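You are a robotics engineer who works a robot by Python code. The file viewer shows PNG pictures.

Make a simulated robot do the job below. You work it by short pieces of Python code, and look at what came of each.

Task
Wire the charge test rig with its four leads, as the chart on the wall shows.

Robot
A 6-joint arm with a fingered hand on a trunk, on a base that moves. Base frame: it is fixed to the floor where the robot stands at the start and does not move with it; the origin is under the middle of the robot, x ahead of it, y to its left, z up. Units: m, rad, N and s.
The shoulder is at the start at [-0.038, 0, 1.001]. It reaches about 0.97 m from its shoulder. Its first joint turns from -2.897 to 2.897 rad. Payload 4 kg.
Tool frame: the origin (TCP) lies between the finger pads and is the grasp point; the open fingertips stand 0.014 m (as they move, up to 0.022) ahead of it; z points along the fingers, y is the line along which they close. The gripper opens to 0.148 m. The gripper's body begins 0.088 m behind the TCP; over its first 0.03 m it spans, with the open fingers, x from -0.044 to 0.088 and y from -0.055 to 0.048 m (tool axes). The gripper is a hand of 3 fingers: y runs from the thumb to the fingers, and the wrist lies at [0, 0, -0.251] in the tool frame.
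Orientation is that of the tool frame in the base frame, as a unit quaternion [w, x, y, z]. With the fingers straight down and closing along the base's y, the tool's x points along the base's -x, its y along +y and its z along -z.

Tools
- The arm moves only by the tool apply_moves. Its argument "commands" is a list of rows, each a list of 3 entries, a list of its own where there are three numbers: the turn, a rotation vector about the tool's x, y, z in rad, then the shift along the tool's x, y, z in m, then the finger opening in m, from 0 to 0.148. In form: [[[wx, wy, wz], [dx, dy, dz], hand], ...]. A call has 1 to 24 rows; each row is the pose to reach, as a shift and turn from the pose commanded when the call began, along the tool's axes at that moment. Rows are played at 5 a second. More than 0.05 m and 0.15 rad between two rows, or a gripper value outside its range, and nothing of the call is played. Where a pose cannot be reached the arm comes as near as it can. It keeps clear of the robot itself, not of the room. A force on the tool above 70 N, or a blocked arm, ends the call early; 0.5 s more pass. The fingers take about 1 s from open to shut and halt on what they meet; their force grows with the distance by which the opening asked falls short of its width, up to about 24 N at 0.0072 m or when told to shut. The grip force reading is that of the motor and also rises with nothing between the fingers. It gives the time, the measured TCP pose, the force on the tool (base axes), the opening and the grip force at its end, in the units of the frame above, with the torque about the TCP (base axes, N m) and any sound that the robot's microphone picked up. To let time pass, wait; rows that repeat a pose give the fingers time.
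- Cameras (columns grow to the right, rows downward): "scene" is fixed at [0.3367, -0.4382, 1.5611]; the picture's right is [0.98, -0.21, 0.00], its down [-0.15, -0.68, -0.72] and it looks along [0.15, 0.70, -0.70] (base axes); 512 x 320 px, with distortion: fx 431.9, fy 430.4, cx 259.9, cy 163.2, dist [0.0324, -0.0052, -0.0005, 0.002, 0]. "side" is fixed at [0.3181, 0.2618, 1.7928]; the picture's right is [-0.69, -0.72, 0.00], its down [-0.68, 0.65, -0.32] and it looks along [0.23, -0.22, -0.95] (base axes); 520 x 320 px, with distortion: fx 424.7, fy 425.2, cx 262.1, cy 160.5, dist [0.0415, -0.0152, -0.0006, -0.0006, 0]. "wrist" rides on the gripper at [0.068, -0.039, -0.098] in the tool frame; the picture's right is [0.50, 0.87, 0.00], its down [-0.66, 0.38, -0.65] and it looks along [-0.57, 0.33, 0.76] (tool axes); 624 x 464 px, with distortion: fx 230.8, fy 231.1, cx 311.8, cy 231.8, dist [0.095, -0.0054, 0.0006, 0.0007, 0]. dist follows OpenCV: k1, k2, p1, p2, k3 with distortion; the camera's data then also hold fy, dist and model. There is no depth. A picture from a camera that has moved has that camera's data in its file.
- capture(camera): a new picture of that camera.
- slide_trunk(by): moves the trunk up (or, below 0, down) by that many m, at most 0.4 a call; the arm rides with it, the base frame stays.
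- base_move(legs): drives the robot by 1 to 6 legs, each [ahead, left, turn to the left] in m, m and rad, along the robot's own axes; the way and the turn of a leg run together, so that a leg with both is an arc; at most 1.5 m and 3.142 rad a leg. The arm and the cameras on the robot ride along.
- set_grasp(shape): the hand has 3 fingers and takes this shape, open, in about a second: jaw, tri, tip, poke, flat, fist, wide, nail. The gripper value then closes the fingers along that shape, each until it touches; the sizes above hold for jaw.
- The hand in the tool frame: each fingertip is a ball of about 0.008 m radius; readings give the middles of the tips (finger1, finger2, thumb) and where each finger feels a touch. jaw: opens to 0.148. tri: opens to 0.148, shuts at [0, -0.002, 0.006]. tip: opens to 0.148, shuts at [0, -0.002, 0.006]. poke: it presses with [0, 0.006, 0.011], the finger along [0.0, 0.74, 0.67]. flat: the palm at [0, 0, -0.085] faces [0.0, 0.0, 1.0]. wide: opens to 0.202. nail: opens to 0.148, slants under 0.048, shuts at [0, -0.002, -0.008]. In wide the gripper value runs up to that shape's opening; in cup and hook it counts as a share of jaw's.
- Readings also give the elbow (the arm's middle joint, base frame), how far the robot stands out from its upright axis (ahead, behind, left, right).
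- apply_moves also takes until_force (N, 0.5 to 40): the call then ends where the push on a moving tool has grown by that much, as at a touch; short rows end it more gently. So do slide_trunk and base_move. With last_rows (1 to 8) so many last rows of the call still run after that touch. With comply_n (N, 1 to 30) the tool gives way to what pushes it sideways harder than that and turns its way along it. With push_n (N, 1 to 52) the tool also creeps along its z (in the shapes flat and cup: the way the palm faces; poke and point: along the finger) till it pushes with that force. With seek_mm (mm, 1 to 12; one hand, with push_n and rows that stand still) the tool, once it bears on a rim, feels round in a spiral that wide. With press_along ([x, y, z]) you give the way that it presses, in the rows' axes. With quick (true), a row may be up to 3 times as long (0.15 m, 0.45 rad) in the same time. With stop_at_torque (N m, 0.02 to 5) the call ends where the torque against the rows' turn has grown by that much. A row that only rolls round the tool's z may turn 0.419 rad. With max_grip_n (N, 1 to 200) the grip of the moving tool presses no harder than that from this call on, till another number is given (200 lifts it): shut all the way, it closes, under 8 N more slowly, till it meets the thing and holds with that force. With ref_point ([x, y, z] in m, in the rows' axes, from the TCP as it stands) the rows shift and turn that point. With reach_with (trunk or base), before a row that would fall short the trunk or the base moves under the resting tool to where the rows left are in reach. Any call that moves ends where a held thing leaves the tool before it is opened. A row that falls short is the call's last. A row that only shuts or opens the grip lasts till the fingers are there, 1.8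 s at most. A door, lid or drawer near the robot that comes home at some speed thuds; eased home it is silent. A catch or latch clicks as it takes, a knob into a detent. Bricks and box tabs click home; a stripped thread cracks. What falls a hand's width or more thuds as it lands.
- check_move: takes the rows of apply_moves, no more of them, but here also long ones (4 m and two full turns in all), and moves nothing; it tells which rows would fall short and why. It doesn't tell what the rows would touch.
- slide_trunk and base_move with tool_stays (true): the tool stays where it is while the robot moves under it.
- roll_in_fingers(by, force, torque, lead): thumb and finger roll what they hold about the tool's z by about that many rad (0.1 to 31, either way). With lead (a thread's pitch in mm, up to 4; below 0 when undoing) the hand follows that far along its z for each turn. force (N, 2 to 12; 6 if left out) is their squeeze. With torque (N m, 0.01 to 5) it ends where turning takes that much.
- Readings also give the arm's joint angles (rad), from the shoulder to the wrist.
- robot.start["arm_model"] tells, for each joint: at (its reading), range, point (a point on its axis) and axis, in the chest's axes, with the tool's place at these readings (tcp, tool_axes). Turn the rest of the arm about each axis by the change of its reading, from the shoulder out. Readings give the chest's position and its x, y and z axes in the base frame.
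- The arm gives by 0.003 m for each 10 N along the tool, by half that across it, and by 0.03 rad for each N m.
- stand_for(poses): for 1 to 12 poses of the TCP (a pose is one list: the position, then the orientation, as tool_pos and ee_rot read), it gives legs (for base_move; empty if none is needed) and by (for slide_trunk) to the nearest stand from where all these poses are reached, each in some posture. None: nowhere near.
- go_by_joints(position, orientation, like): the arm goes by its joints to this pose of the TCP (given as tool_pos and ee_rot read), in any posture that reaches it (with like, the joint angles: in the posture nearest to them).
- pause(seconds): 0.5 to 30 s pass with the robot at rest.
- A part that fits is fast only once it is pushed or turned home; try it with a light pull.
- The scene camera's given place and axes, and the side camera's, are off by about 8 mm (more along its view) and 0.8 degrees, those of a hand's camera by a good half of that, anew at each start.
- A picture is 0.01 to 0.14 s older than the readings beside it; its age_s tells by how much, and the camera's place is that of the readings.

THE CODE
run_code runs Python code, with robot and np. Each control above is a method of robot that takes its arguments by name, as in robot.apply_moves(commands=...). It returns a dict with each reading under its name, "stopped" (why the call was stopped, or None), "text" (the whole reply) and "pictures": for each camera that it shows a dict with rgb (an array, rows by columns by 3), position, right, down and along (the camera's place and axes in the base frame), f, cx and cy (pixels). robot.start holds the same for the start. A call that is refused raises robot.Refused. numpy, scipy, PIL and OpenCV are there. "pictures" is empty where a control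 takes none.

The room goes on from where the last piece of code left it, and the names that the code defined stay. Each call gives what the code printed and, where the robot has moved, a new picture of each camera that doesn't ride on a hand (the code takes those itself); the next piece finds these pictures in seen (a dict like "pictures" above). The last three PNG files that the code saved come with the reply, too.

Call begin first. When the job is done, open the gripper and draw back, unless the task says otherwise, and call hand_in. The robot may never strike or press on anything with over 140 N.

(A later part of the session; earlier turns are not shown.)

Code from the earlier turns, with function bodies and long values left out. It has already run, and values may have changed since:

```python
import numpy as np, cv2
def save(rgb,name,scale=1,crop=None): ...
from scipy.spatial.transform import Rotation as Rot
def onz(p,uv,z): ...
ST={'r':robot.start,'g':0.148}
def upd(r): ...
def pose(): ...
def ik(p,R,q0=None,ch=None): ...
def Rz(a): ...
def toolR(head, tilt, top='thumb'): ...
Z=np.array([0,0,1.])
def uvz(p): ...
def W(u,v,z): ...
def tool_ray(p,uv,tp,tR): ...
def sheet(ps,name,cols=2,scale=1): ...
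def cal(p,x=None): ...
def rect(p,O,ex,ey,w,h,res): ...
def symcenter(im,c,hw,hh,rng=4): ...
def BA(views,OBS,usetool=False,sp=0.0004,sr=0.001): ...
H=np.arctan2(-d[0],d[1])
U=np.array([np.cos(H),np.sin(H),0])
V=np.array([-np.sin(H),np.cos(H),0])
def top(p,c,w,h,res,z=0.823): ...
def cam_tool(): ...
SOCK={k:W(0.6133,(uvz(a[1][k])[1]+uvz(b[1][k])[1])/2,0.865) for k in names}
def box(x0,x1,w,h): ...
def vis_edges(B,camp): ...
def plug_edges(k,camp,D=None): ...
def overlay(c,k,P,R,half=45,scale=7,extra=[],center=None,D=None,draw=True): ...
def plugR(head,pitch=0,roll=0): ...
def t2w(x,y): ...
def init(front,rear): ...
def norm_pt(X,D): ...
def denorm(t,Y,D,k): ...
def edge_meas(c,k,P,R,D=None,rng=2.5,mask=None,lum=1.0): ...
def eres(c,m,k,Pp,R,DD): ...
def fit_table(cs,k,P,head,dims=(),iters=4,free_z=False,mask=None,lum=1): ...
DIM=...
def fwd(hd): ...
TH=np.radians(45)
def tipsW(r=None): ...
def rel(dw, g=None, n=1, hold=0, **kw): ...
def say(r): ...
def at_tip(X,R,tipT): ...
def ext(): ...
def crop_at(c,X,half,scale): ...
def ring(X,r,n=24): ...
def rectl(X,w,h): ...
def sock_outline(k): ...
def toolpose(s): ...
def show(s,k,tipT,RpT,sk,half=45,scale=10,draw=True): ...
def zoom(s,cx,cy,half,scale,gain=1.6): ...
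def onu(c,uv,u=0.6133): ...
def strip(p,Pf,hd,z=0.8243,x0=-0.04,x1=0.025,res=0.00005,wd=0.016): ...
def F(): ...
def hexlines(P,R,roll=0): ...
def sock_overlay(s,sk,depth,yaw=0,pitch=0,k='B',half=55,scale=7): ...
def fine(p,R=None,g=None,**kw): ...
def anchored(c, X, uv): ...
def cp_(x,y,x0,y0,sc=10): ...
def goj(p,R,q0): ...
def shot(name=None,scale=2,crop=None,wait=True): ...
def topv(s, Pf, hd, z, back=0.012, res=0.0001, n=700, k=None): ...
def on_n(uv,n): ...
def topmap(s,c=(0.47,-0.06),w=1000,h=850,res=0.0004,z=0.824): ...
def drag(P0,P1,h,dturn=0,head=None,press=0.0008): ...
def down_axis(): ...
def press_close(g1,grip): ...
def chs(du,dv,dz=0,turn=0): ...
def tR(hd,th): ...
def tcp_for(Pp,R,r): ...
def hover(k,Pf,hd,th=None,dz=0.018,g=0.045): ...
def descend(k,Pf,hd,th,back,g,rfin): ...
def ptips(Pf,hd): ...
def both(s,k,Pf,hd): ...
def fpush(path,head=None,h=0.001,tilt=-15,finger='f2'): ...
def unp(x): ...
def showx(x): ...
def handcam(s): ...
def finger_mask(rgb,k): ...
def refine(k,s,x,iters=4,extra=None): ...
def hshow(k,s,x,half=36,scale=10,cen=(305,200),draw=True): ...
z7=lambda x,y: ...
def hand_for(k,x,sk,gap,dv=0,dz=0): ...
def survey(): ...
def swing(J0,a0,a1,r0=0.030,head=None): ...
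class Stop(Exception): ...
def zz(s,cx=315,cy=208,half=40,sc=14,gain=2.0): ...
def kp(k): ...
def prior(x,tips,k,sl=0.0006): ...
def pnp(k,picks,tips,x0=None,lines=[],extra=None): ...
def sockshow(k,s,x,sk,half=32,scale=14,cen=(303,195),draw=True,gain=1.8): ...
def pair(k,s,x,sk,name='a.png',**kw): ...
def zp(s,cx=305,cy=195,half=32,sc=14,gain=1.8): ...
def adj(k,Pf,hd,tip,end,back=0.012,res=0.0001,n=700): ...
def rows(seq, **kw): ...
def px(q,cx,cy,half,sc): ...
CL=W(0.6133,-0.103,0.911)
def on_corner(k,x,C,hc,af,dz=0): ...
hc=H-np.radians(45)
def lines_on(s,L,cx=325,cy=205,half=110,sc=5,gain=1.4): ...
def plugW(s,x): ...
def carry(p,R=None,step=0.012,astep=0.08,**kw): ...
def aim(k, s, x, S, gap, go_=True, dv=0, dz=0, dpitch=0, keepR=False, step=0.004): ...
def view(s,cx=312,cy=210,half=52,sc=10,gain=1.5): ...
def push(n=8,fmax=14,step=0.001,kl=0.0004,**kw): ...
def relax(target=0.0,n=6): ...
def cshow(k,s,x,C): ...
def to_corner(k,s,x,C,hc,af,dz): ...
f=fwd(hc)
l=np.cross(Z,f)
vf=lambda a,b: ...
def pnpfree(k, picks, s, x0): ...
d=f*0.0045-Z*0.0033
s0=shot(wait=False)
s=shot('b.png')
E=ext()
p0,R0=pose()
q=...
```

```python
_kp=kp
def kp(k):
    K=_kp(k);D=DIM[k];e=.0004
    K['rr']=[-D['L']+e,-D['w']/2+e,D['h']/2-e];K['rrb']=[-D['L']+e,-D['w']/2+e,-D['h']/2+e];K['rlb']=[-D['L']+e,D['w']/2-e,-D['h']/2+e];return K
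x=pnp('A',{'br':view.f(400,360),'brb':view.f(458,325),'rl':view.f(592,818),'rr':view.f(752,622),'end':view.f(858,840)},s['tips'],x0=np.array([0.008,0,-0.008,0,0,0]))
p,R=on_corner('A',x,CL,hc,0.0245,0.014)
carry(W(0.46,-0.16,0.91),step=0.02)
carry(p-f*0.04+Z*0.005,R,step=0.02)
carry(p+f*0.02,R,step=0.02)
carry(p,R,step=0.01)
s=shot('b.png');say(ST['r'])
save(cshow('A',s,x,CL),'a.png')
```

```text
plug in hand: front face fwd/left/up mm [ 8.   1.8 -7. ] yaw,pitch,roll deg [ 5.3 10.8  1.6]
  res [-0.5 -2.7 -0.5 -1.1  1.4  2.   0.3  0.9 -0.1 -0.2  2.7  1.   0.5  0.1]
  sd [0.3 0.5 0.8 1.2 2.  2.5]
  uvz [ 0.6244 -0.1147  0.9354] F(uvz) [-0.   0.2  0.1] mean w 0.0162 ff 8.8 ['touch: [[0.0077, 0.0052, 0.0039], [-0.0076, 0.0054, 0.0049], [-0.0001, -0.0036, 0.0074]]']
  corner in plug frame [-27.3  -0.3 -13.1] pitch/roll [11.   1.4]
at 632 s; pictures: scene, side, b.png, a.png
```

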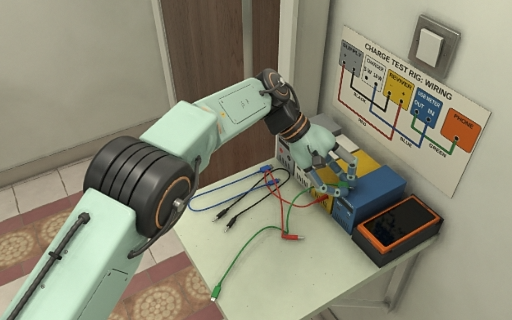

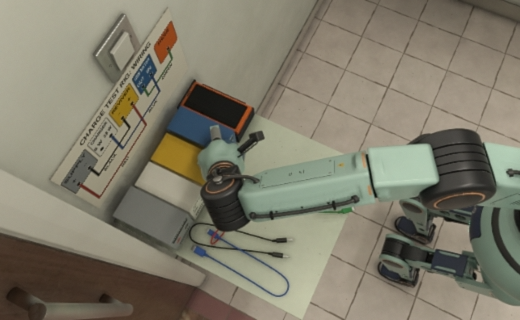

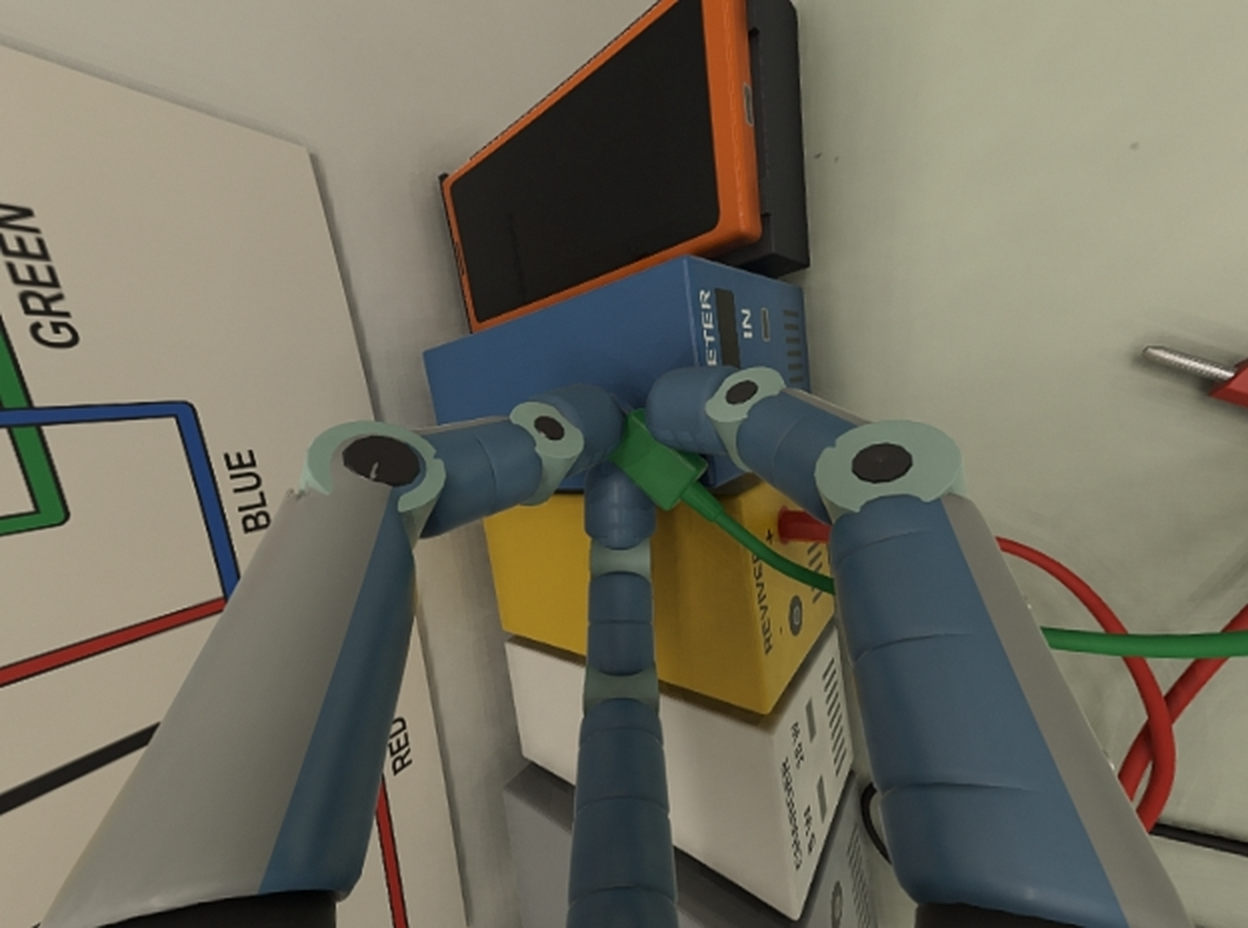

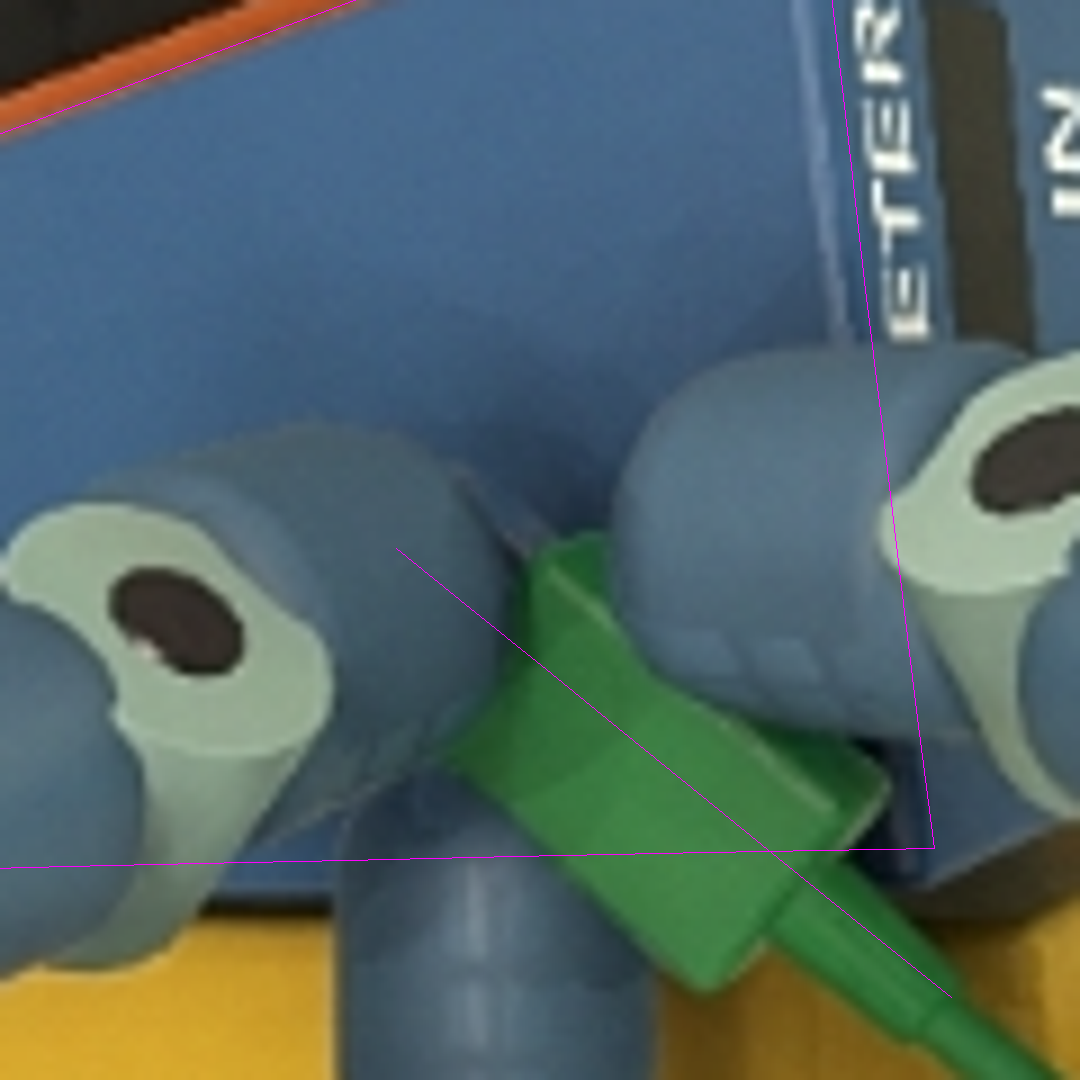

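```python
c=toolpose(s)[0];Cn=onz(c,view.f(916,888),0.9125);print(uvz(Cn),uvz(onu(c,view.f(916,888))))
CL=W(0.6133,-0.1015,0.9125);CR=W(0.6133,-0.1645,0.9125)
d=to_corner('A',s,x,Cn,hc,0.025,0.0)
tz=tipsW()[:2,2].mean();dz=max(d[2],0.9125+0.0105-tz);print(tz,dz)
d[2]=dz
rows([(d*[.6,.6,.3],0.010),(d*[1,1,.7],0.010),(d,0.010),(d,0.010),(d,0.010)])
rows([(Z*0.002,0.020),(Z*0.0035,0.024),(Z*0.0035,0.024),(Z*0.0035,0.024)])
s=shot(wait=False)
Pc=Cn+f*0.025+Z*0.0038;ptips(Pc,hc)
sheet([topv(s,Pc,hc,Pc[2],k='A'),view(s,cx=325,cy=222,half=50,sc=7)],'a.png')
```

```text
[ 0.6141 -0.1008  0.9125] [ 0.6133 -0.1011  0.9139]
  to corner mm [-0.6  2.1 -9.4]
0.9283656519047663 -0.005365651904766344
  uvz [ 0.6247 -0.1133  0.9304] F(uvz) [-0.   0.3  0. ] mean w 0.0162 ff 9.2 ['touch: [[0.0082, 0.0054, 0.0036], [-0.0078, 0.0054, 0.005], [-0.0005, -0.0044, 0.0074]]']
   tips [[13.9, 6.1, 5.1], [-13.1, 4.4, 4.3], [-0.1, -9.4, 2.6]]
  uvz [ 0.6235 -0.1133  0.934 ] F(uvz) [ 0.3  0.2 -0.1] mean w 0.0241 ff 0.1 []
   tips [[16.4, 9.4, 4.9], [-17.1, 8.7, 5.2], [-0.6, -15.6, 3.5]]
  tips in plug frame mm [[-14.3, -18.2, 104.0], [-10.3, 15.1, 104.1], [4.0, -2.8, 122.6]]
at 634 s; pictures: scene, side, a.png
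```

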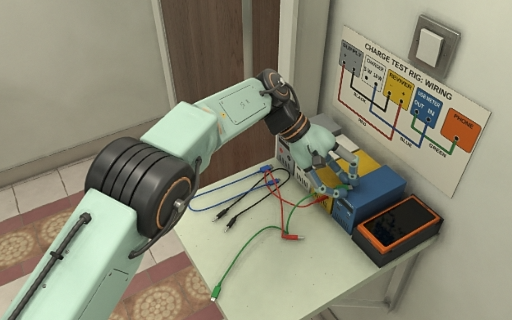

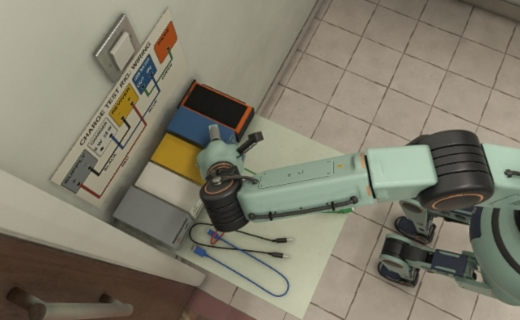

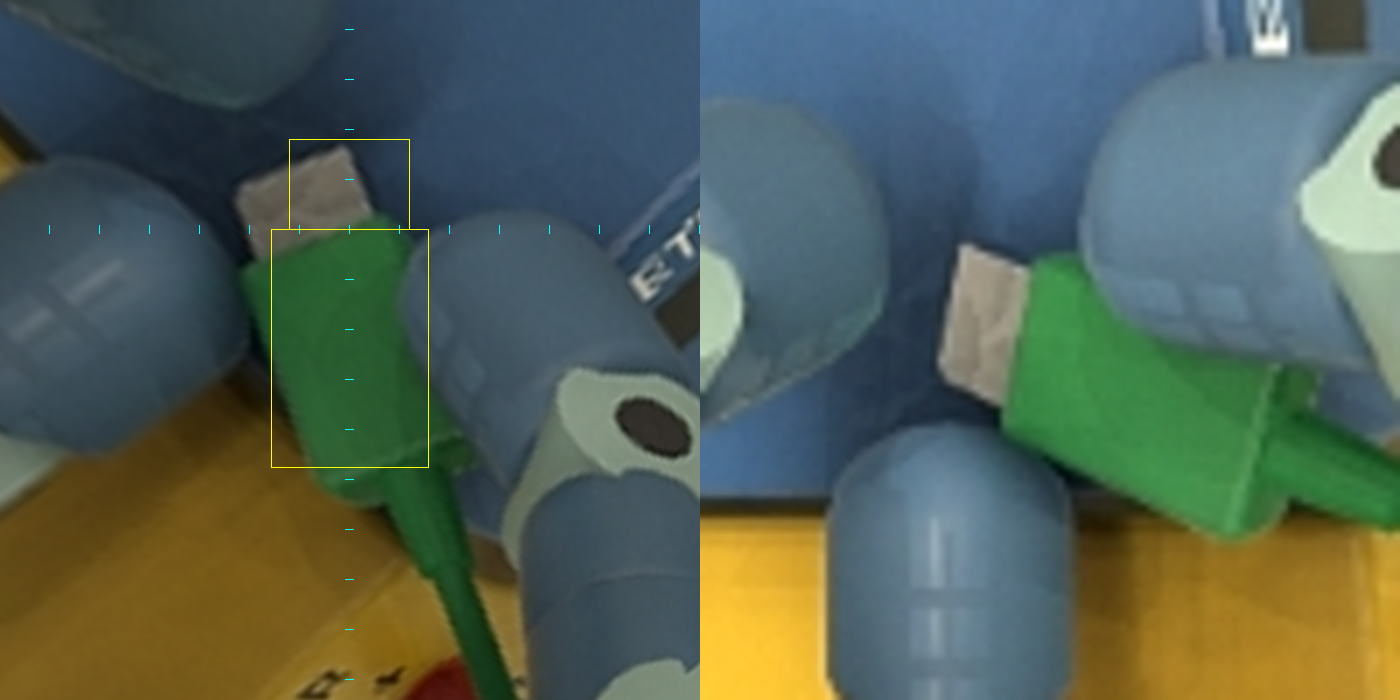

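```python
def move_from(s,p,R,g,n=3,hold=0,**kw):
    c,pt,Rt=toolpose(s);d=Rt.T@(p-pt);w=Rot.from_matrix(Rt.T@R).as_rotvec();ST['g']=g
    n=max(n,int(np.ceil(np.linalg.norm(w)/0.1)))
    rs=[[list(map(float,w*i/n)),list(map(float,d*i/n)),float(g)] for i in range(1,n+1)];rs+=[rs[-1]]*hold
    r=upd(robot.apply_moves(commands=rs,**kw));say(r);return r
h2=H-np.radians(34);R2=tR(h2,TH)
pin=Pc+f*(-0.021)+l*(-0.002);pin[2]=0.9125+0.003
T=tcp_for(pin,R2,0.0175)
move_from(s,T+Z*0.010,R2,0.030,n=3,hold=1)
s=shot(wait=False)
move_from(s,T+Z*0.001,R2,0.030,n=5,hold=1,until_force=3)
s=shot()
ptips(Pc,hc)
sheet([topv(s,Pc,hc,Pc[2],k='A'),view(s,cx=320,cy=215,half=50,sc=7)],'a.png')
```

```text
uvz [ 0.617  -0.1047  0.9353] F(uvz) [ 0.2 -0.4 -0.7]  w 0.0298 ff 0.0 []
  uvz [ 0.6184 -0.1067  0.9269] F(uvz) [0.2 0.6 0. ]  w 0.0298 ff 0.1 []
  tips in plug frame mm [[-17.6, -20.9, 95.1], [-25.0, 17.8, 95.3], [3.3, 2.4, 118.8]]
at 637 s; pictures: scene, side, a.png
```

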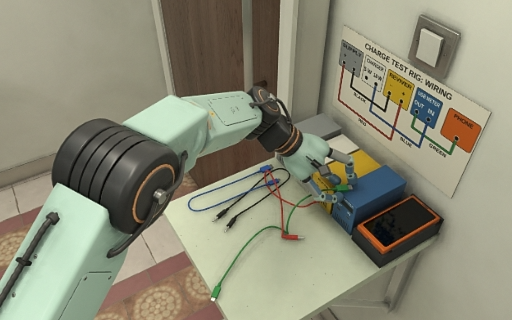

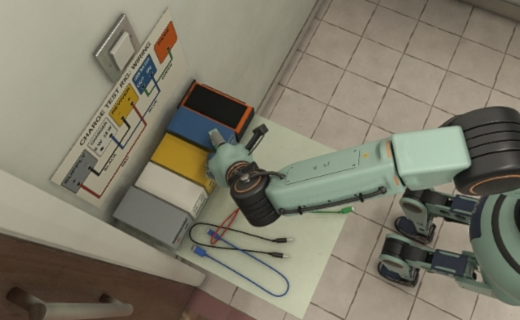

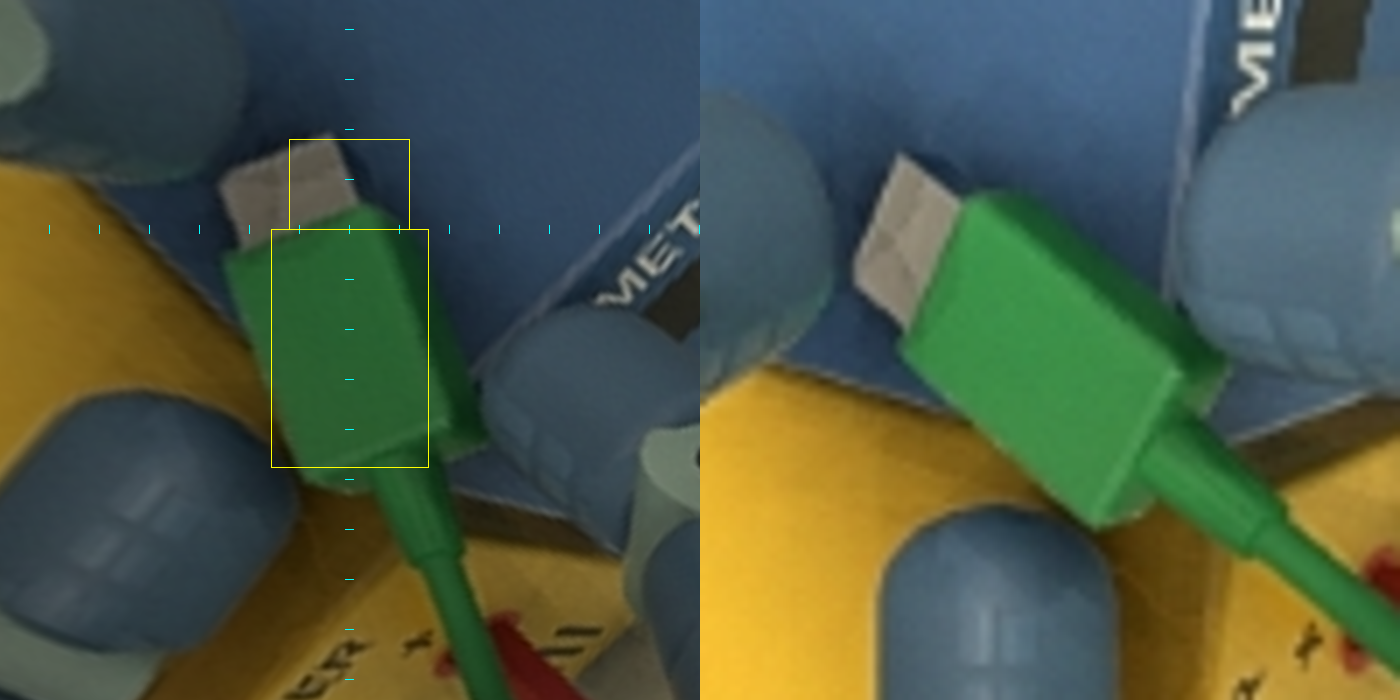

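```python
rows([(fwd(h2)*0.001,0.030),(fwd(h2)*0.001,0.030)])
rows([(Z*0,0.010)]*2,max_grip_n=9)
rows([(Z*0.004,0.010),(Z*0.008,0.010)])
s=shot(wait=False)
save(view(s,cx=315,cy=210,half=50,sc=10),'a.png')
```

```text
uvz [ 0.6186 -0.106   0.9268] F(uvz) [-0.2  0.2  0.3]  w 0.0298 ff 0.1 []
   tips [[19.5, 11.1, 6.0], [-19.9, 10.8, 5.9], [0.7, -23.4, 6.7]]
  uvz [ 0.616  -0.1056  0.9256] F(uvz) [-3.6  0.2  0. ] mean w 0.0188 ff 5.2 ['touch: [[0.0153, 0.0066, 0.0121], [-0.0071, 0.0069, 0.0082], -]']
   tips [[17.3, 9.1, 6.1], [-12.4, 6.1, 4.3], [0.2, -12.5, 3.8]]
  uvz [ 0.6185 -0.1057  0.934 ] F(uvz) [-0.  -0.6 -0.4]  w 0.0188 ff 9.7 ['touch: [[0.0091, 0.0058, 0.0045], [-0.0073, 0.004, 0.0048], [-0.001, -0.0048, 0.0079]]']
   tips [[14.3, 5.9, 5.5], [-13.5, 3.6, 3.9], [-0.1, -10.3, 3.4]]
at 644 s; pictures: scene, side, a.png
```

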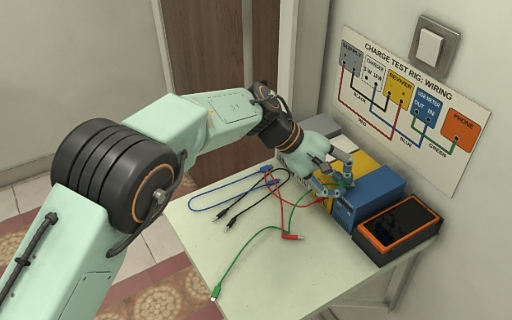

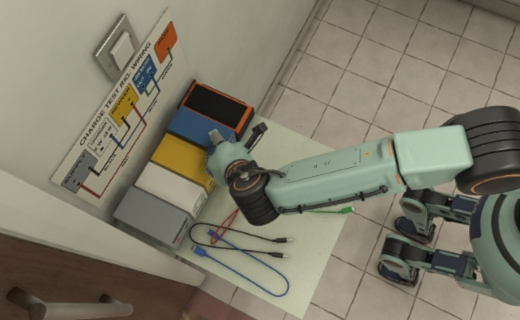

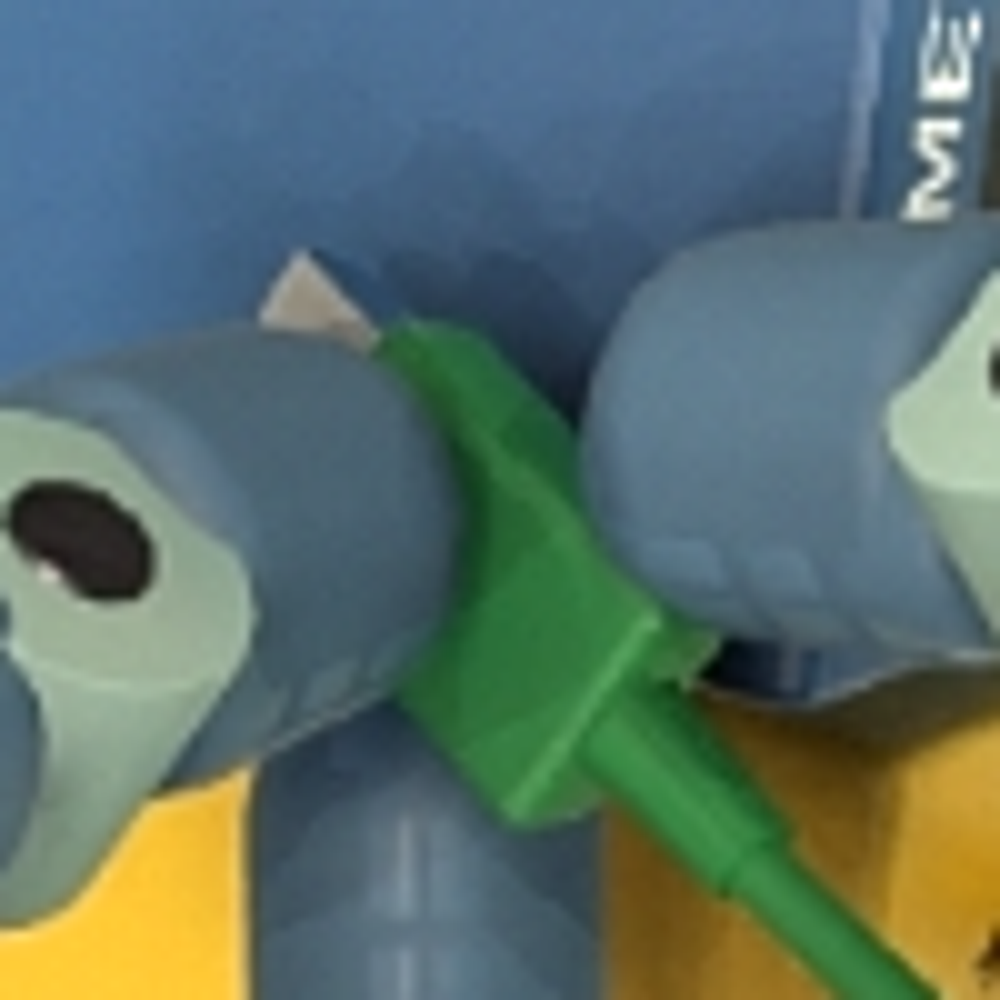

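```python
x=pnp('A',{'sr':view.f(303,252),'brb':view.f(458,322),'rl':view.f(508,815),'rr':view.f(660,612),'end':view.f(757,868)},s['tips'],x0=np.array([0.016,0,-0.008,0,0,0]),lines=[('sr','r0',view.f(378,335)),('sr','sl',view.f(262,318))])
save(hshow('A',s,x,half=50,scale=9,cen=(315,210)),'c.png')
p,R=hand_for('A',x,'OUT',0.007);print(uvz(p),uvz(R[:,2]),ik(p,R))
p0,R0=pose()
carry(p0-U*0.05+V*0.005,step=0.015)
carry(p-U*0.012,R,step=0.015)
carry(p,R,step=0.006)
s=shot('b.png');say(ST['r'])
save(view(s,cx=312,cy=208,half=50,sc=11,gain=1.9),'a.png')
```

```text
plug in hand: front face fwd/left/up mm [17.6  1.9 -7.7] yaw,pitch,roll deg [ 5.9 -6.   3.2]
  res [-1.  -1.   2.1  1.1  0.6  1.9 -0.2 -0.1 -0.7 -1.4  0.3 -0.6  0.6  1.1
 -0.3  0.2]
  sd [0.4 0.5 0.7 0.7 0.9 2.1]
[ 0.5789 -0.118   0.8708] [ 0.7732 -0.1076 -0.625 ] (array([-0.4418,  0.5239,  0.    ,  1.7904, -1.8976,  0.5266, -0.9337]), 3.6775185878492794e-10)
  uvz [ 0.5785 -0.1189  0.8704] F(uvz) [ 0.3  0.1 -0.1] mean w 0.0142 ff 9.1 ['touch: [[0.008, 0.004, 0.0053], [-0.008, 0.0027, 0.0045], [0.0005, -0.0032, 0.0061]]']
at 649 s; pictures: scene, side, c.png, b.png, a.png
```

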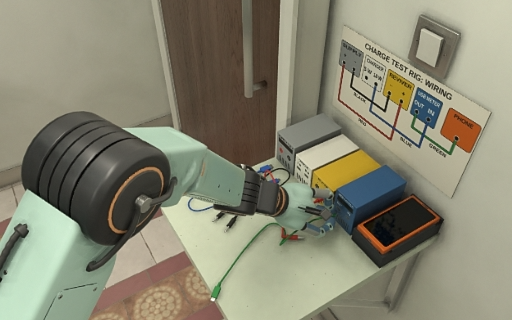

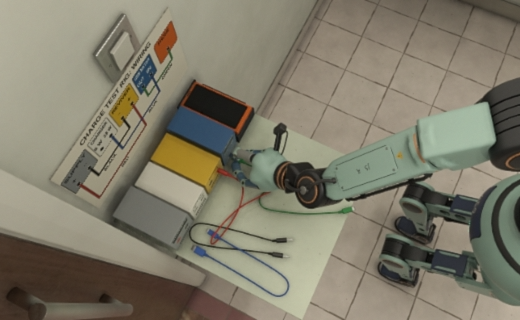

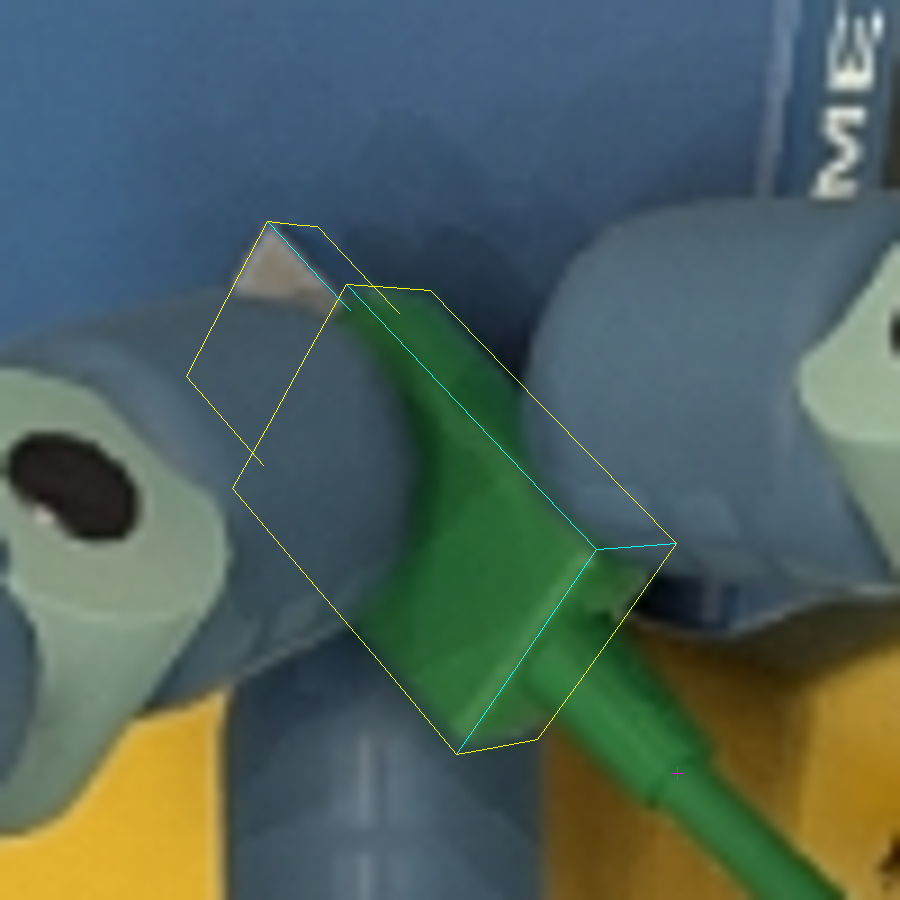

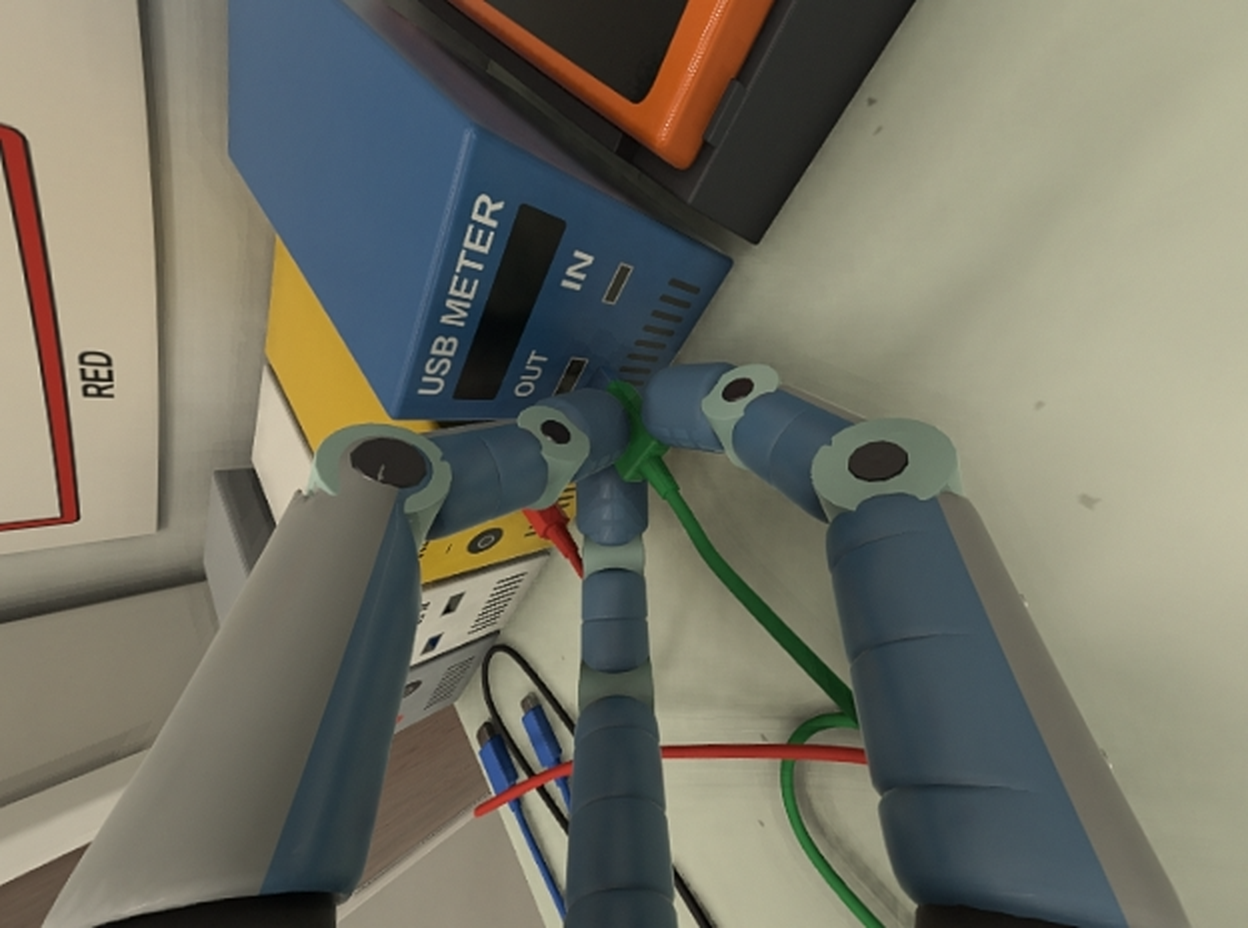

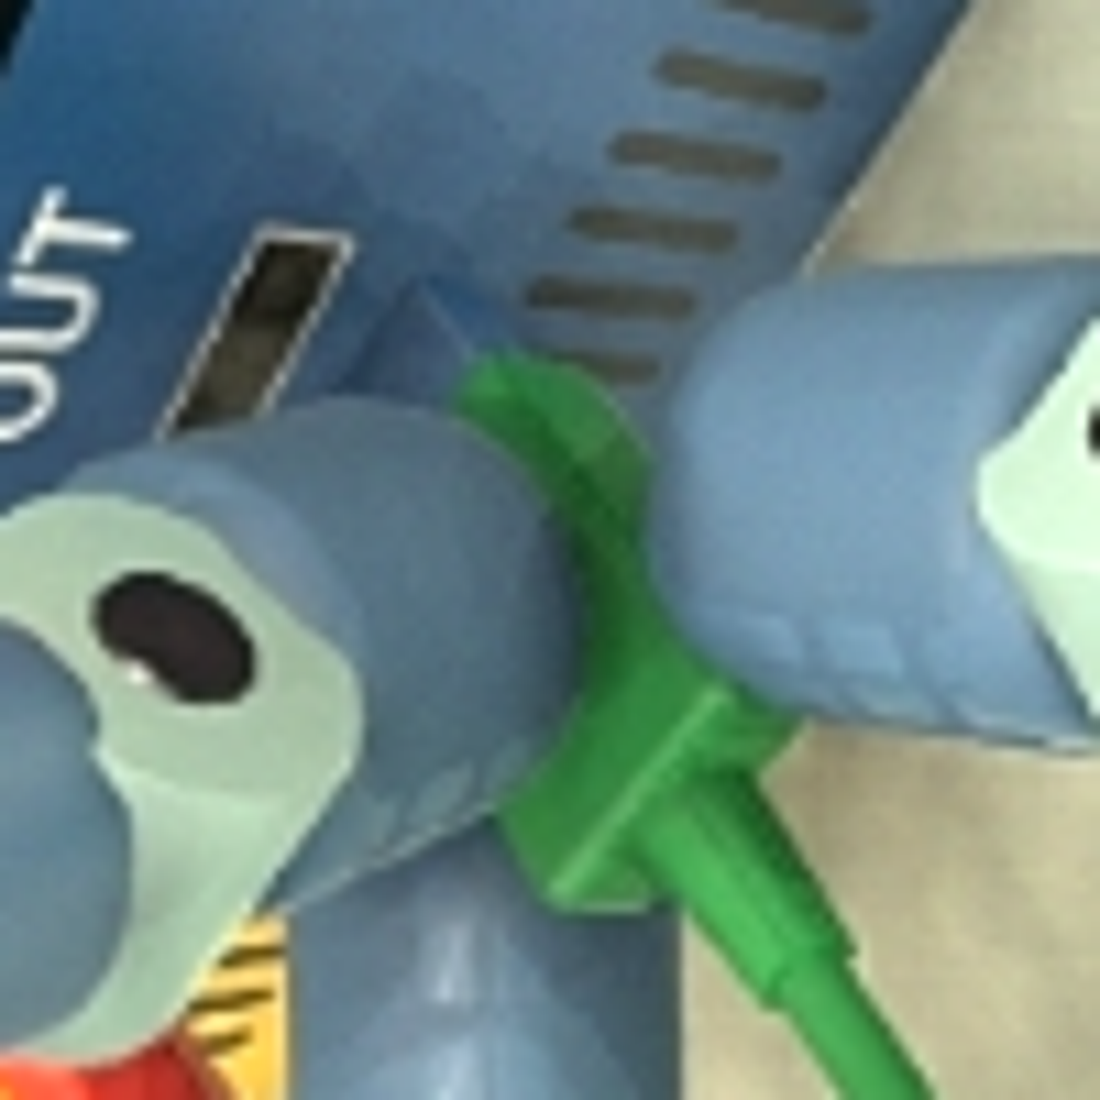

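```python
def port(s,sk,top_r,bot_r):
    c=toolpose(s)[0];a,b=onu(c,top_r),onu(c,bot_r);O=np.array(sock_outline(sk));hw=np.ptp(O@V)/2
    S=(a+b)/2+V*hw;print('  port',uvz(S),'vs',uvz(SOCK[sk]),'h',round((a-b)[2]*1000,1),'model w,h',np.round([2*hw*1000,np.ptp(O[:,2])*1000],1));return S
S=port(s,'OUT',view.f(258,231),view.f(353,238))
x=pnp('A',{'sr':view.f(422,285),'rl':view.f(550,898),'rr':view.f(726,688),'end':view.f(812,985)},s['tips'],x0=x,lines=[('sr','r0',view.f(470,355)),('sr','sl',view.f(345,382))])
save(hshow('A',s,x,half=50,scale=9,cen=(315,210)),'c.png')
aim('A',s,x,S,0.003,dpitch=np.radians(1))
s=shot();say(ST['r'])
save(view(s,cx=312,cy=208,half=50,sc=11,gain=1.9),'a.png')
```

```text
port [ 0.6133 -0.1174  0.8644] vs [ 0.6133 -0.1183  0.865 ] h 6.7 model w,h [13.5  6. ]
  plug in hand: front face fwd/left/up mm [17.6  1.1 -9.2] yaw,pitch,roll deg [  4.4 -14.7   7.3]
  res [-0.9 -1.1 -0.1  2.7  1.2 -0.5 -1.2 -1.4  0.4  0.6  0.7  0.9 -0.6  0.4]
  sd [0.4 0.5 0.7 0.7 0.7 2.3]
  aim: shift mm [ 3.2  2.6 -2.1] turn deg [10.   1.1 -3.9] hand tilt 61.4 TCP [ 0.5819 -0.1166  0.8683]
  uvz [ 0.5809 -0.1169  0.8692] F(uvz) [-1.3  0.3  0.3]  w 0.0136 ff 8.4 ['touch: [[0.0092, 0.0049, 0.0049], [-0.0074, 0.0033, 0.0049], [-0.0009, -0.0023, 0.0065]]']
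  uvz [ 0.5807 -0.1172  0.8696] F(uvz) [ 0.2 -0.3  0.4] mean w 0.0136 ff 9.2 ['touch: [[0.0088, 0.0051, 0.0054], [-0.0071, 0.0034, 0.0053], [-0.0002, -0.0032, 0.0066]]']
at 650 s; pictures: scene, side, c.png, a.png
```

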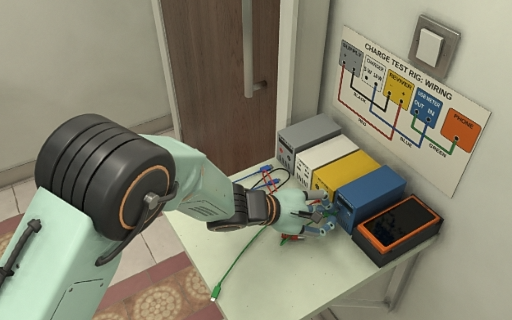

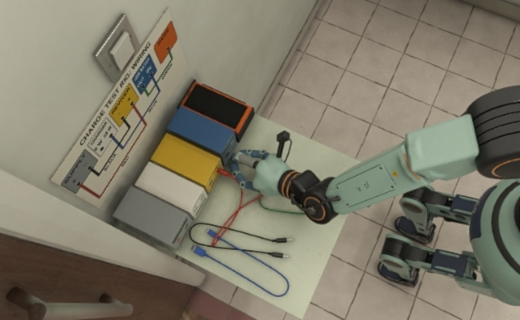

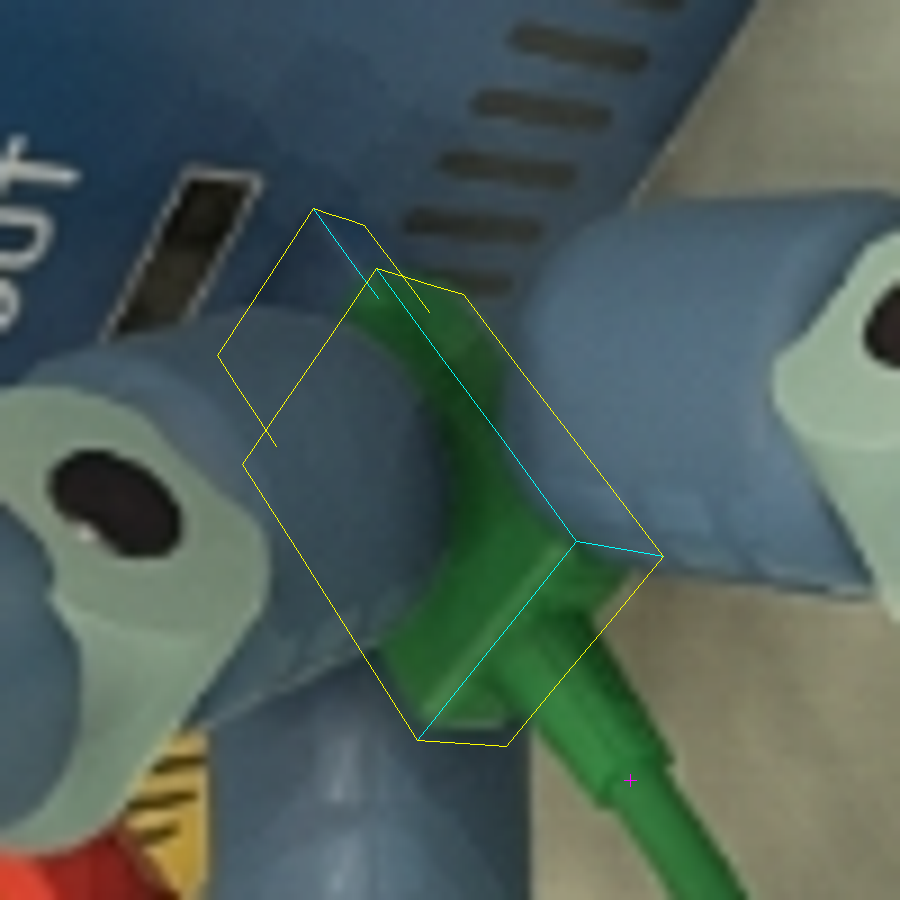

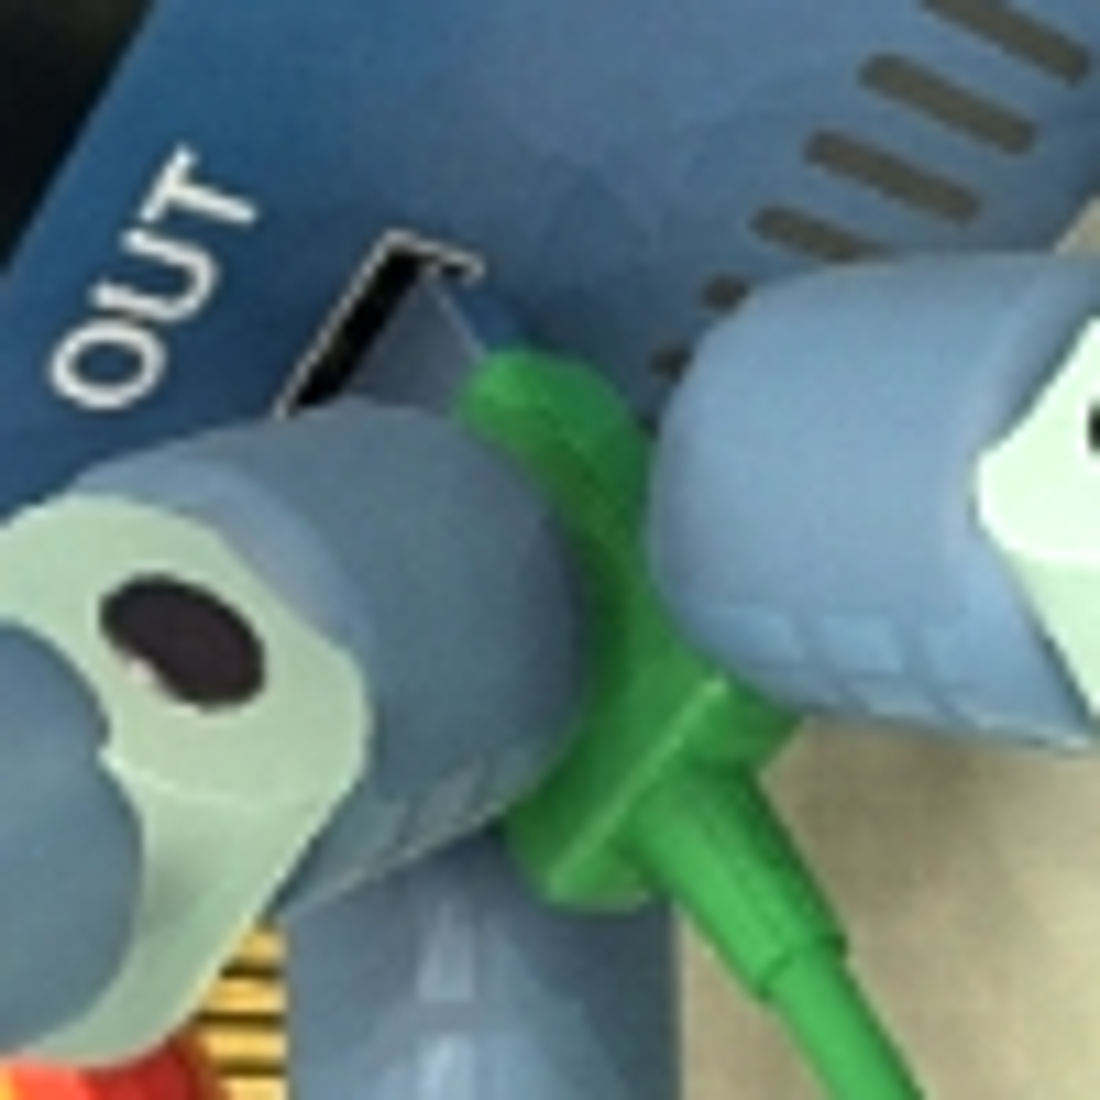

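```python
S=port(s,'OUT',view.f(393,234),view.f(483,263))
x=pnp('A',{'sr':view.f(426,270),'rl':view.f(545,895),'rr':view.f(724,680),'end':view.f(800,972)},s['tips'],x0=x,lines=[('sr','r0',view.f(480,355)),('sr','sl',view.f(337,396))])
aim('A',s,x,S,0.001,keepR=True,dz=0.0002)
for i in range(3):
    r=rel(U*0.002,n=2,hold=2,until_force=4.0)
    if r['stopped'] or F()[0]<-3.5: break
s=shot(wait=False)
save(view(s,cx=312,cy=208,half=50,sc=11,gain=1.9),'a.png')
```

```text
port [ 0.6133 -0.1179  0.8644] vs [ 0.6133 -0.1183  0.865 ] h 6.4 model w,h [13.5  6. ]
  plug in hand: front face fwd/left/up mm [18.   0.9 -9.8] yaw,pitch,roll deg [  3.7 -15.5   6.4]
  res [-0.7 -0.4  0.1  1.5  0.6 -0.4 -0.7 -0.6  0.5  0.2  0.5  0.7 -0.7  0.4]
  sd [0.4 0.5 0.7 0.7 0.7 2.2]
  aim: shift mm [ 1.8  0.8 -0.4] turn deg [0. 0. 0.] hand tilt 61.2 TCP [ 0.5833 -0.1166  0.8691]
  uvz [ 0.5834 -0.1156  0.8677] F(uvz) [-0.9 -0.5  0.3]  w 0.0136 ff 8.5 ['touch: [[0.0096, 0.0046, 0.0051], [-0.007, 0.0027, 0.0052], [0.0003, -0.0027, 0.0057]]']
  uvz [ 0.5838 -0.1156  0.8673] F(uvz) [-3.1 -0.6  0.2] mean w 0.0136 ff 9.3 ['touch: [[0.0085, 0.0055, 0.0045], [-0.0065, 0.0025, 0.0045], [-0.0003, -0.002, 0.0053]]']
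  uvz [ 0.586  -0.1148  0.8692] F(uvz) [-4.3 -0.5  0.3] mean w 0.0136 ff 8.9 ['touch: [[0.0091, 0.005, 0.0041], [-0.0073, 0.0032, 0.0047], [-0.0015, -0.0015, 0.0054]]']
at 653 s; pictures: scene, side, a.png
```

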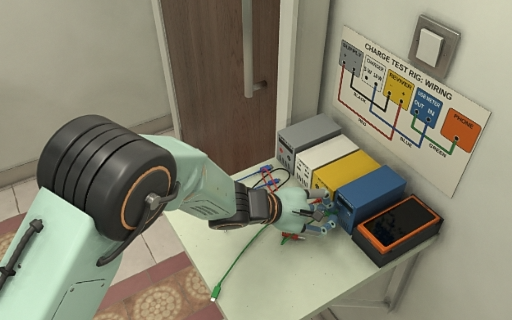

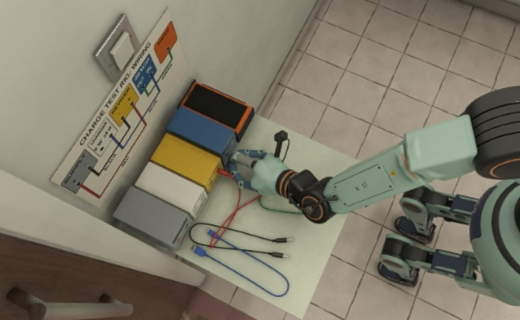

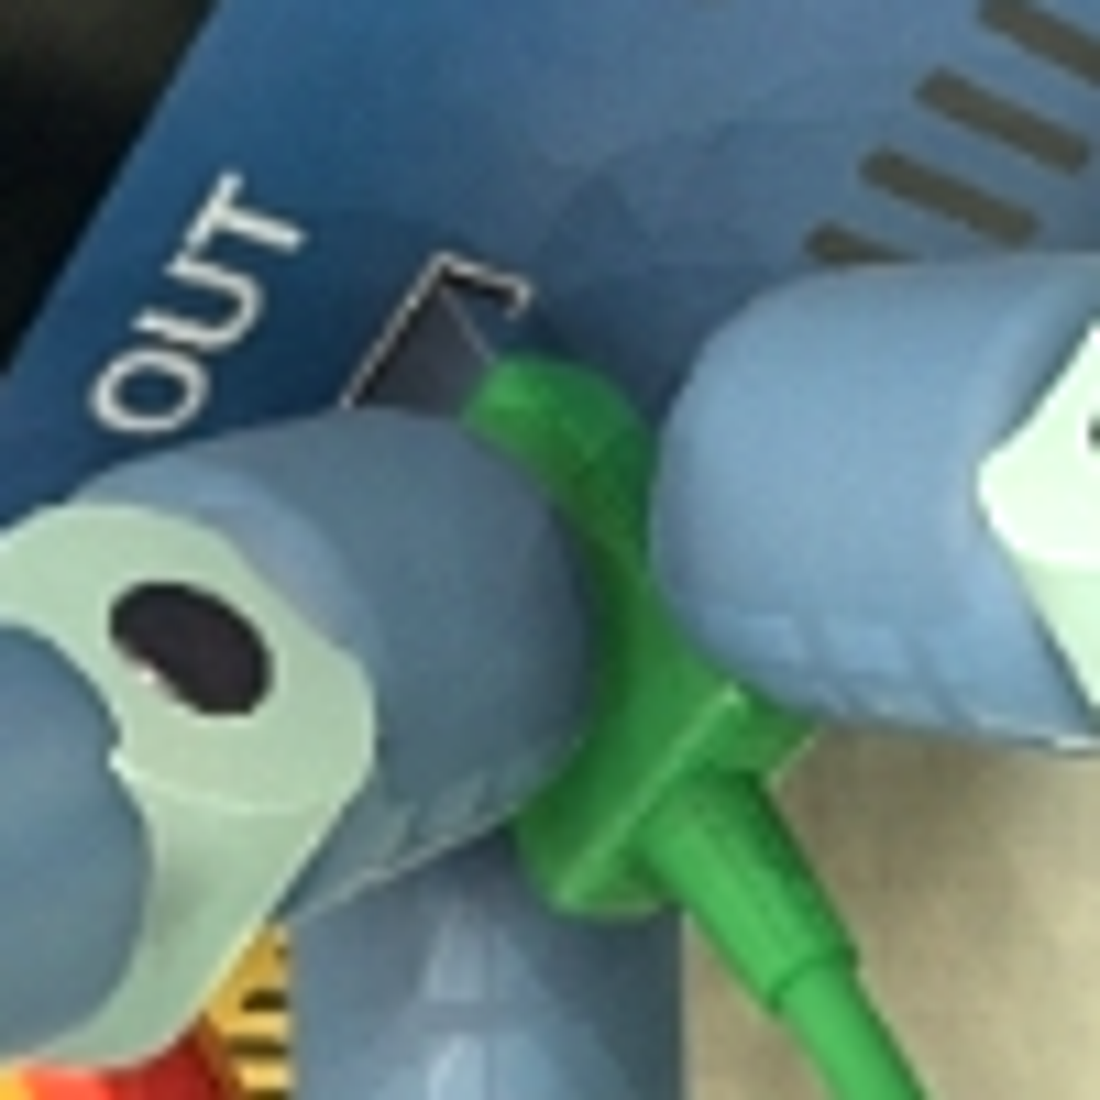

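```python
rel(-V*0.0008-U*0.0003,hold=3)
r=push(4,8)
s=shot(wait=False)
save(view(s,cx=312,cy=208,half=50,sc=11,gain=1.9),'a.png')
```

```text
uvz [ 0.586  -0.1153  0.8694] F(uvz) [-4.5  0.3 -0. ] mean w 0.0135 ff 9.5 ['touch: [[0.0082, 0.0049, 0.0048], [-0.0067, 0.0026, 0.0055], [-0.0006, -0.0016, 0.0061]]']
  uvz [ 0.5871 -0.1158  0.8683] F(uvz) [-6.3  0.   0.2] mean w 0.0136 ff 8.5 ['touch: [[0.0083, 0.0044, 0.0053], [-0.0071, 0.0028, 0.005], [-0.0008, -0.0022, 0.006]]']
  uvz [ 0.5873 -0.1158  0.8687] F(uvz) [-7.2  0.7  0.1] mean w 0.0136 ff 9.4 ['touch: [[0.0088, 0.005, 0.0048], [-0.0074, 0.0034, 0.0054], [-0.001, -0.0016, 0.0062]]']
  uvz [ 0.5876 -0.115   0.8682] F(uvz) [-7.7 -0.2 -0.1] mean w 0.0136 ff 8.6 ['touch: [[0.0095, 0.0047, 0.0057], [-0.0072, 0.0027, 0.0048], [-0.0012, -0.0017, 0.0065]]']
  uvz [ 0.5877 -0.1146  0.8688] F(uvz) [-8.8  0.2  0.3] mean w 0.0136 ff 9.0 ['touch: [[0.009, 0.0054, 0.0047], [-0.0066, 0.0025, 0.0054], [-0.0012, -0.0024, 0.0056]]']
at 657 s; pictures: scene, side, a.png
```

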